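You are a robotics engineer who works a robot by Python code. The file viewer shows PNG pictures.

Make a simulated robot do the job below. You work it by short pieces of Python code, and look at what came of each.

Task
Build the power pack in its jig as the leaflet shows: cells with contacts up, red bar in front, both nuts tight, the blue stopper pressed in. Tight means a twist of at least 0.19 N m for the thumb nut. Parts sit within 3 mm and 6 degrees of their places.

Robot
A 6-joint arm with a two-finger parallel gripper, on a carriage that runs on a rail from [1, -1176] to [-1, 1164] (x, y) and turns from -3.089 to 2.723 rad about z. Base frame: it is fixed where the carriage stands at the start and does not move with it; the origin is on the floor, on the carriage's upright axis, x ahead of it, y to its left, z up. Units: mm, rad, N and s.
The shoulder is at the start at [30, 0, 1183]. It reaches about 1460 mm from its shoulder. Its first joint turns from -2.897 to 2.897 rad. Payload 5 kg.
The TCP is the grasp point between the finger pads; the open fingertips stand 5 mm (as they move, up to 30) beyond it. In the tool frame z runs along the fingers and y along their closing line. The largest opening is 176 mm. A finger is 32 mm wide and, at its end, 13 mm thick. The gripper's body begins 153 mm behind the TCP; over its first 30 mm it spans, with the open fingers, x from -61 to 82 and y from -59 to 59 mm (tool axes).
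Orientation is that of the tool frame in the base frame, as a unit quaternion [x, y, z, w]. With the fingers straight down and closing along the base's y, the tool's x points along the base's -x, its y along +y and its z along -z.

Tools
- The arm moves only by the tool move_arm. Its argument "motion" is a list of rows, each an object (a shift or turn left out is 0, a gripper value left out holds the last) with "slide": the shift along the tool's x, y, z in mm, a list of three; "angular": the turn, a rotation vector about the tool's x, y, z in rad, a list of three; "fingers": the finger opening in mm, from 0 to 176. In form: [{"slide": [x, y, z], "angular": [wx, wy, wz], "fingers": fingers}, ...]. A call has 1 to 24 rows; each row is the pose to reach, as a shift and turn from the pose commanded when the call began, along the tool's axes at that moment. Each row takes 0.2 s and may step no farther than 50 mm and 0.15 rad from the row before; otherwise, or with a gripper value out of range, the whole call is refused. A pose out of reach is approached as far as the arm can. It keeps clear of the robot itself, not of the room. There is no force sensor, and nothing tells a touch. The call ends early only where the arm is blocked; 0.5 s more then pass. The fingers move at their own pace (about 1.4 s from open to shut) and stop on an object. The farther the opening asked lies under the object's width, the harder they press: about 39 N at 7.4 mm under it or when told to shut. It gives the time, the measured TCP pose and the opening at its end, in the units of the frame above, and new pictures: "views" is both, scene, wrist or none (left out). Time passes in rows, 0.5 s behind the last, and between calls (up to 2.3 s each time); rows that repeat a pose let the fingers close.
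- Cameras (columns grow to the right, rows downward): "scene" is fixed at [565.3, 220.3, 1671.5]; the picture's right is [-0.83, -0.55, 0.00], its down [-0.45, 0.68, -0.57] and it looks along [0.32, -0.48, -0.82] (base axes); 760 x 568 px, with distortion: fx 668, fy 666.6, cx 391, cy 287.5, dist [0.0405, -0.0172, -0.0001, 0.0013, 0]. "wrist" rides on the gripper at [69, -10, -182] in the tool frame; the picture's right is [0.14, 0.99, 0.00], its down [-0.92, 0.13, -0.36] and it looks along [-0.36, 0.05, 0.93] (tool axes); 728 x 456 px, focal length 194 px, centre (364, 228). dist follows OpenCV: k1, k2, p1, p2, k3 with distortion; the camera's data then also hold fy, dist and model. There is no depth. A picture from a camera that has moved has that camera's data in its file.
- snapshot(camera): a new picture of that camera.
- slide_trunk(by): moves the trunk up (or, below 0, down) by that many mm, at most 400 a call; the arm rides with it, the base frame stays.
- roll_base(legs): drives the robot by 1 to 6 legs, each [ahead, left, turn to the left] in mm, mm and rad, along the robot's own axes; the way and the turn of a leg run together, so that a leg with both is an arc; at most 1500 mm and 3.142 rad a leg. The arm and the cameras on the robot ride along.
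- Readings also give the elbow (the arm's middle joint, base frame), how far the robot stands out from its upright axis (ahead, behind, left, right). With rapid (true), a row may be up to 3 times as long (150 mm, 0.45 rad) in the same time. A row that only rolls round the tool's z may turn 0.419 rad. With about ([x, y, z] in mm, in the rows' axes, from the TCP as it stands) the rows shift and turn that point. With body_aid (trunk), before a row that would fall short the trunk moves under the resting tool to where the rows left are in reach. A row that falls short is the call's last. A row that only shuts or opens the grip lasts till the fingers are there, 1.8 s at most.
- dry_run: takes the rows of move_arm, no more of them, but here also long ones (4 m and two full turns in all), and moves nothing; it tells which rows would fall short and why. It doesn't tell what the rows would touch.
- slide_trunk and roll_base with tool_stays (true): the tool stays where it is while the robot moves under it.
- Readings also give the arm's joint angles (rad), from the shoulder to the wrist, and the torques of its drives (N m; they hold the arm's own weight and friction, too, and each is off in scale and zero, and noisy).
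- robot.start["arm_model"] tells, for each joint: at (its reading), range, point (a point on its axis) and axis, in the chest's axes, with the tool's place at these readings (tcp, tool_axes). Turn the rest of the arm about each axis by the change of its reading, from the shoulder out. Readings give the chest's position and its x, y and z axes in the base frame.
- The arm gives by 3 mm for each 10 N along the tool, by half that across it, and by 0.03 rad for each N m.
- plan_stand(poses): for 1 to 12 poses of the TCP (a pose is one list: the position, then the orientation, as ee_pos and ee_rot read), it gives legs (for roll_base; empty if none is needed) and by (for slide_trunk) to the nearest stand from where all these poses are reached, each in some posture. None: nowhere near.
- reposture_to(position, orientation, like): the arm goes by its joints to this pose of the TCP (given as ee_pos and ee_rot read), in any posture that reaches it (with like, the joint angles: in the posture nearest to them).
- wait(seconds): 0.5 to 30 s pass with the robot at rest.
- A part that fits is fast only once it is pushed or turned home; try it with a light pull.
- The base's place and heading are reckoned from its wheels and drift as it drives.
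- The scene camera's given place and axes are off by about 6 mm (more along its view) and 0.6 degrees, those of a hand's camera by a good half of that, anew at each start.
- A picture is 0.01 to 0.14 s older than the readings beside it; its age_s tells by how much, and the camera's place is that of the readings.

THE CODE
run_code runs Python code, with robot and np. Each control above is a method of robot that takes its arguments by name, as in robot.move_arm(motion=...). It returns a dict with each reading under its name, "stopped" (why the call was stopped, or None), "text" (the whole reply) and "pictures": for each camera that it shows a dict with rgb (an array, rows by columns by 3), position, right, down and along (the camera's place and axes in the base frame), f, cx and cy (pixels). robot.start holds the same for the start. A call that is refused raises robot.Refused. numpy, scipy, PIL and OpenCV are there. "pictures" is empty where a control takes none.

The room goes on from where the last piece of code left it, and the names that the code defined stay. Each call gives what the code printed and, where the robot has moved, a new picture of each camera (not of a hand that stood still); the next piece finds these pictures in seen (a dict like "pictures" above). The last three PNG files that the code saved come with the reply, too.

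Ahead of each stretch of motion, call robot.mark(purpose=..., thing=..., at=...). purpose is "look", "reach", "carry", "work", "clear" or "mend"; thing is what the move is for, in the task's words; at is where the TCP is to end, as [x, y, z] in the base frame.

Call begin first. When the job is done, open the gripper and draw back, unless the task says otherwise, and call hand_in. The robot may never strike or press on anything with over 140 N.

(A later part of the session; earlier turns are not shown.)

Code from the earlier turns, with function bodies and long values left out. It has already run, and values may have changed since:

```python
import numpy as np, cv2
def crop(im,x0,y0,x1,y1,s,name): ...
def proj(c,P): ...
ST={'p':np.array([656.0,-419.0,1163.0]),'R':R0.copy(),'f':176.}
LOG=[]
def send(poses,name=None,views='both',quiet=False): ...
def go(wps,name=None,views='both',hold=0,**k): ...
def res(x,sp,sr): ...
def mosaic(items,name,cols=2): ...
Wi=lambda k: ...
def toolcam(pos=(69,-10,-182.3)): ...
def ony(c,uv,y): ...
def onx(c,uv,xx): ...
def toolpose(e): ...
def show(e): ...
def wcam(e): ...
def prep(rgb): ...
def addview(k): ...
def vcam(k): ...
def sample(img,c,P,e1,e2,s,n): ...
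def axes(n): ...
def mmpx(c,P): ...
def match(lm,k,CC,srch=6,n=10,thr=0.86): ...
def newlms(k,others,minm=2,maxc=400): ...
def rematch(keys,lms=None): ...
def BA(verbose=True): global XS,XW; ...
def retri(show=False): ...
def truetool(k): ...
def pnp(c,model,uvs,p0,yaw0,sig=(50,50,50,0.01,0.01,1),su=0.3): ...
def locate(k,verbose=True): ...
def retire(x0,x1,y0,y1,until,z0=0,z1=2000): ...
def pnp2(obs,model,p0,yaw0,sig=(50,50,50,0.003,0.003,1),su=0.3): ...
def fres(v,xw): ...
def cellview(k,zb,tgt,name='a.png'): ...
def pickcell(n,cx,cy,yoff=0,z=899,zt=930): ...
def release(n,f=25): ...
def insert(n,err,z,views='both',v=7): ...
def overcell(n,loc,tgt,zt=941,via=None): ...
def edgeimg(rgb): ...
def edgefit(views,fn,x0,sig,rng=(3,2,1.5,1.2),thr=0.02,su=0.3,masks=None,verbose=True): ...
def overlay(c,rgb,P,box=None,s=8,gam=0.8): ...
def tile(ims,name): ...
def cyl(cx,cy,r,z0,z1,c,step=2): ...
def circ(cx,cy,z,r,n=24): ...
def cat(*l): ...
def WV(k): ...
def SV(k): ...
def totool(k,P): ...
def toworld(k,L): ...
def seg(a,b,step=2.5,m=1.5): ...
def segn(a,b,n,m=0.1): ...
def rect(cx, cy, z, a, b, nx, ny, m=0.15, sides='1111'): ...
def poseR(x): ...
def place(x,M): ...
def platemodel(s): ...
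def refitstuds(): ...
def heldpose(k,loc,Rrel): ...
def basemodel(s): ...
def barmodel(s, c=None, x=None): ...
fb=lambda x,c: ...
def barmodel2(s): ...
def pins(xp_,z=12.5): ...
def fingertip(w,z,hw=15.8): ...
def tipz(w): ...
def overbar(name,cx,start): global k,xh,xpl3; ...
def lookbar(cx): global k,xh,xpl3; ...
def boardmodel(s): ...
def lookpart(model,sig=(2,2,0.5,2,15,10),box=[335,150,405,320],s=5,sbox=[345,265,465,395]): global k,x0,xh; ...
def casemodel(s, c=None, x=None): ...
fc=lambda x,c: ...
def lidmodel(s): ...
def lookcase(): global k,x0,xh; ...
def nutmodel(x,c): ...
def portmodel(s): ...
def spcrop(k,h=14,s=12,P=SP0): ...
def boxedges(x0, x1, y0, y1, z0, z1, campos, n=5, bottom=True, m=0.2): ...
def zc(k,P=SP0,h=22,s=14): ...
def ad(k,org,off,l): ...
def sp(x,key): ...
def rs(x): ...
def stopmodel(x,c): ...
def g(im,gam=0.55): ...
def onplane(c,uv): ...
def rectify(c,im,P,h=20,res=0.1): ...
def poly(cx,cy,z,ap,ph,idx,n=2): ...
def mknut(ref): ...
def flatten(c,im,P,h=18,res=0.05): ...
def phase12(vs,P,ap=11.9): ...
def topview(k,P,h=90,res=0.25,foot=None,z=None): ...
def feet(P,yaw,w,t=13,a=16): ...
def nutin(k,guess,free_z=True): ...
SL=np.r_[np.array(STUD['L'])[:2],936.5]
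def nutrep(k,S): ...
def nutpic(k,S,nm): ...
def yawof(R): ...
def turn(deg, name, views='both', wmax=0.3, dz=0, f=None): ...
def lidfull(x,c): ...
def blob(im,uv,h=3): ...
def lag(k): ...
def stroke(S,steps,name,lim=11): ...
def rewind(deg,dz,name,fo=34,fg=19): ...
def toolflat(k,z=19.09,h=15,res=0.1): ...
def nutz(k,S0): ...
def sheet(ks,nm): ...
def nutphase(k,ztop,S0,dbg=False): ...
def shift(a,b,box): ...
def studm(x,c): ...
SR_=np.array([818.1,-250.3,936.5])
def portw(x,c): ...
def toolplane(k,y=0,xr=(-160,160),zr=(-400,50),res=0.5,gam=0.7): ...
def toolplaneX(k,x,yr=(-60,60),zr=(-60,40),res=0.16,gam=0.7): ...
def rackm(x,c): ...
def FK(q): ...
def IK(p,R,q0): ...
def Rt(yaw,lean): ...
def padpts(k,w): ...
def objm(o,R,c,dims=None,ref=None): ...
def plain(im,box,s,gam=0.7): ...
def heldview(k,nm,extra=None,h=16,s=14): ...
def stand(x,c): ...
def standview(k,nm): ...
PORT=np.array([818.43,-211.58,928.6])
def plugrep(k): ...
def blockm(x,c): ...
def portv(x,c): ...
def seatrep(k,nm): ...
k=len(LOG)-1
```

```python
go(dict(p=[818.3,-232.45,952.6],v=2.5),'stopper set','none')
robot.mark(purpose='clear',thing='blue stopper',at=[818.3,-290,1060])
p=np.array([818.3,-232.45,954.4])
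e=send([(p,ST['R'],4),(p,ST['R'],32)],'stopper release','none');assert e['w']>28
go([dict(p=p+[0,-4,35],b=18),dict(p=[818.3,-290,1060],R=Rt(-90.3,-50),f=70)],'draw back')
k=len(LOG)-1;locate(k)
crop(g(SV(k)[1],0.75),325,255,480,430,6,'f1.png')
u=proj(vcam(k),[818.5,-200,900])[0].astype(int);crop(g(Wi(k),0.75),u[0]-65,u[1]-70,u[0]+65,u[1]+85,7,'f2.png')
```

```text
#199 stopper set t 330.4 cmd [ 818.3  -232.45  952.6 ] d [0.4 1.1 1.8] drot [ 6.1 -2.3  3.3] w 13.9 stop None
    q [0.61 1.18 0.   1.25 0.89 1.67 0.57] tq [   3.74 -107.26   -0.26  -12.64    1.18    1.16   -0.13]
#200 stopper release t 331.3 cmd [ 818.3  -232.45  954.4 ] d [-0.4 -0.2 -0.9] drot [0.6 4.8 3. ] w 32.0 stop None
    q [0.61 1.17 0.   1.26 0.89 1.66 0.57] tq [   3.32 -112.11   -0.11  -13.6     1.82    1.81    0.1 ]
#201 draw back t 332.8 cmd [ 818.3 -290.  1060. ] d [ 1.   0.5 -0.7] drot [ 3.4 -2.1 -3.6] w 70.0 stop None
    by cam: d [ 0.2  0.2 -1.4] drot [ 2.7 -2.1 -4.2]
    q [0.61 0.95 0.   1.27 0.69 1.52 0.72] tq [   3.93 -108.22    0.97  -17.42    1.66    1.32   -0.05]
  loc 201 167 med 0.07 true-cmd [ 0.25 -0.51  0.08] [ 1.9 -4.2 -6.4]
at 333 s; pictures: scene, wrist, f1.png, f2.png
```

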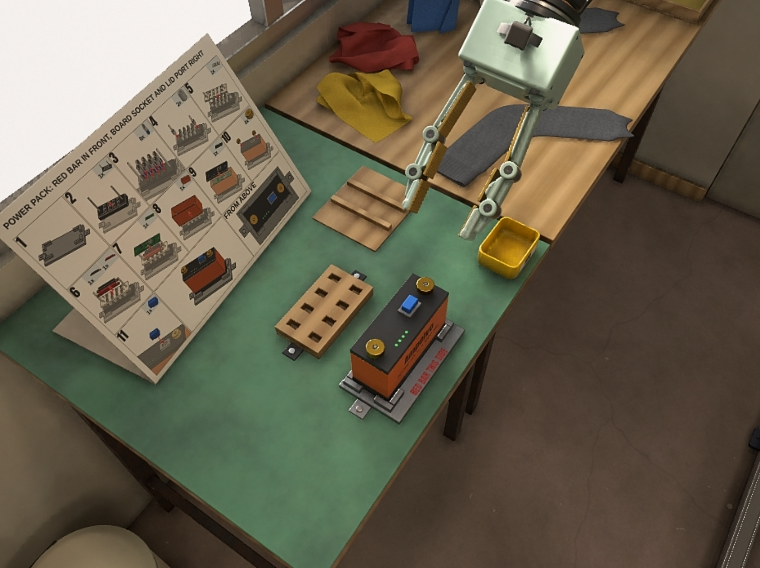

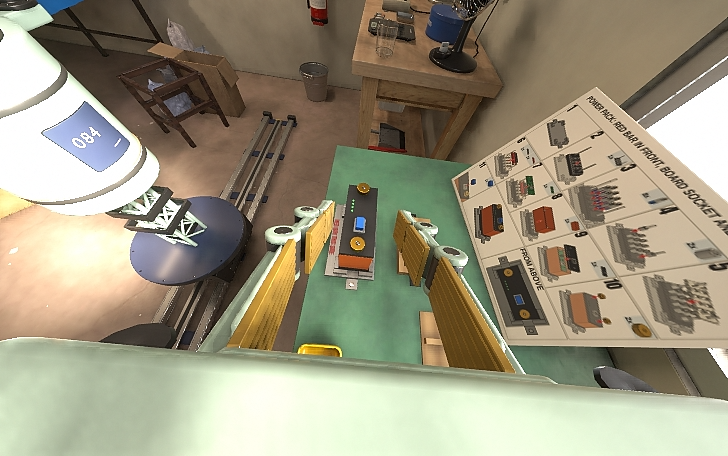

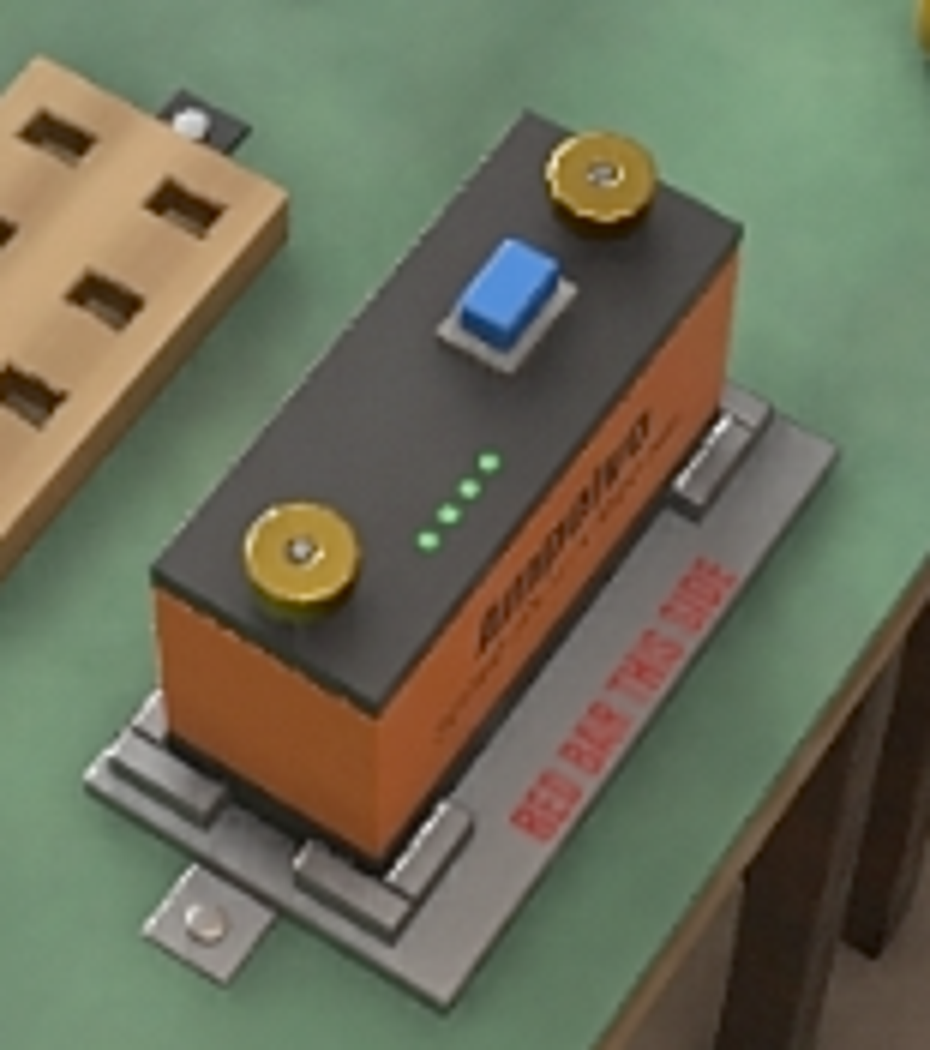

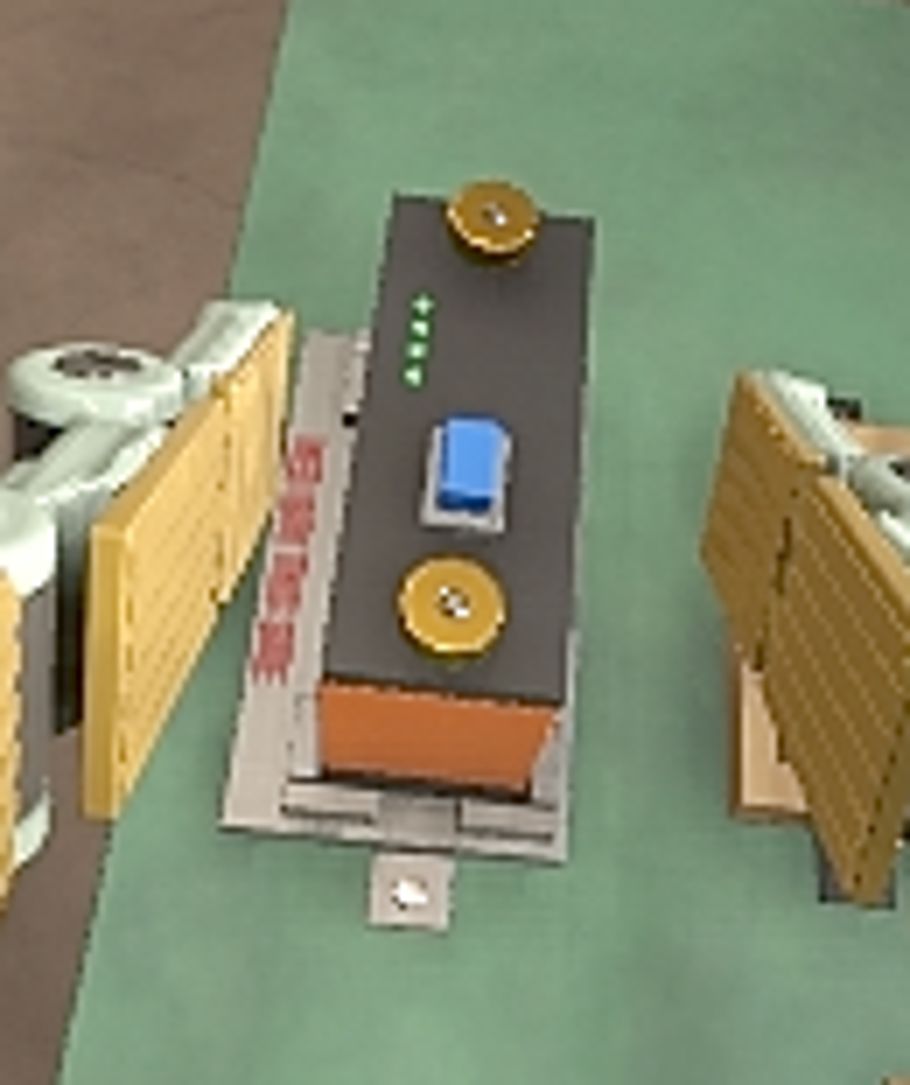

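```python
k=201
def topm(x,c): return place(np.array([x[0],x[1],x[2],x[3],x[4],x[5]]),rect(0,0,0,6.85,10.85,4,7,0.15))
xt=edgefit([WV(k),SV(k)],topm,[*PORT[:2],939.3,-0.3,0,0],[2,2,2,3,30,30],rng=(1.5,1,0.8))
def pout(x,c): return place(np.array([x[0],x[1],x[2],-0.28,0,0]),cat(segn([-10.1,14,0],[10.1,14,0],8) if c['position'][1]>0 else segn([-10.1,-14,0],[10.1,-14,0],8),segn([-10.1,-12,0],[-10.1,12,0],8)))
xo_=edgefit([WV(k),SV(k)],pout,PORT,[2,2,2],rng=(1.5,1,0.8));print('stopper top - port top',xt[:3]-xo_)
for S0 in (SL,SR_):
    r0=np.array([S0[0],S0[1],936,12.1]);edgefit([WV(k),SV(k)],lambda x,c:circ(x[0],x[1],x[2],x[3],24),r0,[2,2,2,.4],rng=(1.5,1,0.8))
print('pack shift since before the stopper (px)',shift(SV(194)[1],SV(k)[1],(345,338,395,378)),shift(SV(194)[1],SV(k)[1],(385,325,445,385)))
mosaic([(g(np.rot90(Wi(186),2),0.55),630,140,728,200,9),(g(Wi(192),0.6),25,245,125,305,9),(LOG[0]['pics']['scene']['rgb'],0,0,760,568,1.15),(SV(k)[1],0,0,760,568,1.15)],'f3.png',2)
```

```text
fit [ 818.48  -211.722  939.503    0.13     0.448    5.324] sd [ 0.212  0.236  0.384  1.56  22.754 27.463] n [17, 22] med 0.25
  fit [ 818.516 -211.605  928.355] sd [0.218 0.236 0.407] n [16, 16] med 0.18
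stopper top - port top [-0.04 -0.12 11.15]
  fit [ 818.898 -130.779  935.748   12.106] sd [0.211 0.195 0.325 0.128] n [24, 24] med 0.24
  fit [ 817.911 -250.655  936.068   12.255] sd [0.196 0.198 0.342 0.129] n [24, 23] med 0.32
pack shift since before the stopper (px) (array([0.18, 0.11]), 0.98) (array([0.06, 0.04]), 0.98)
at 333 s; pictures: f3.png
```

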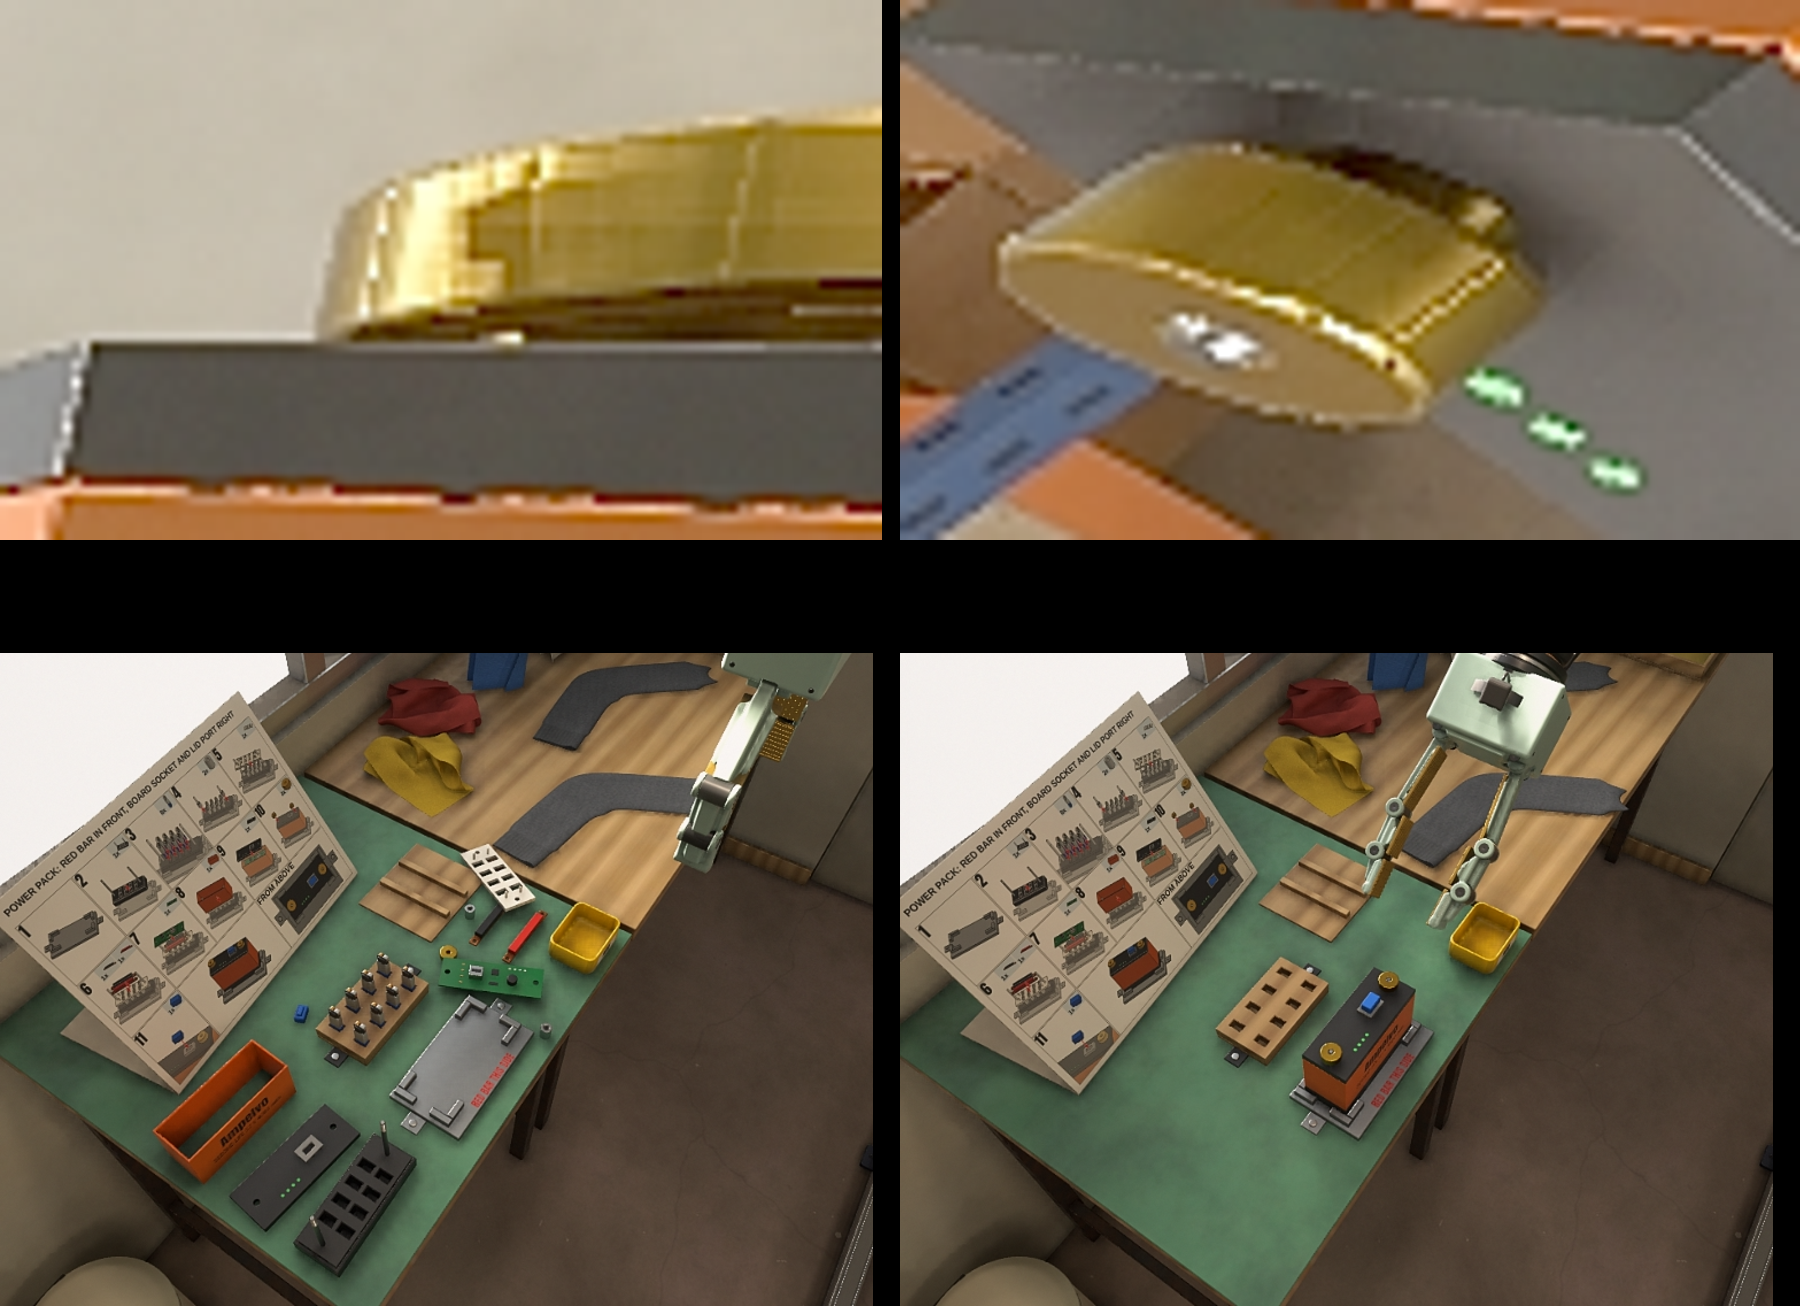

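Request:
hand_in()

```text
Handed in.
```

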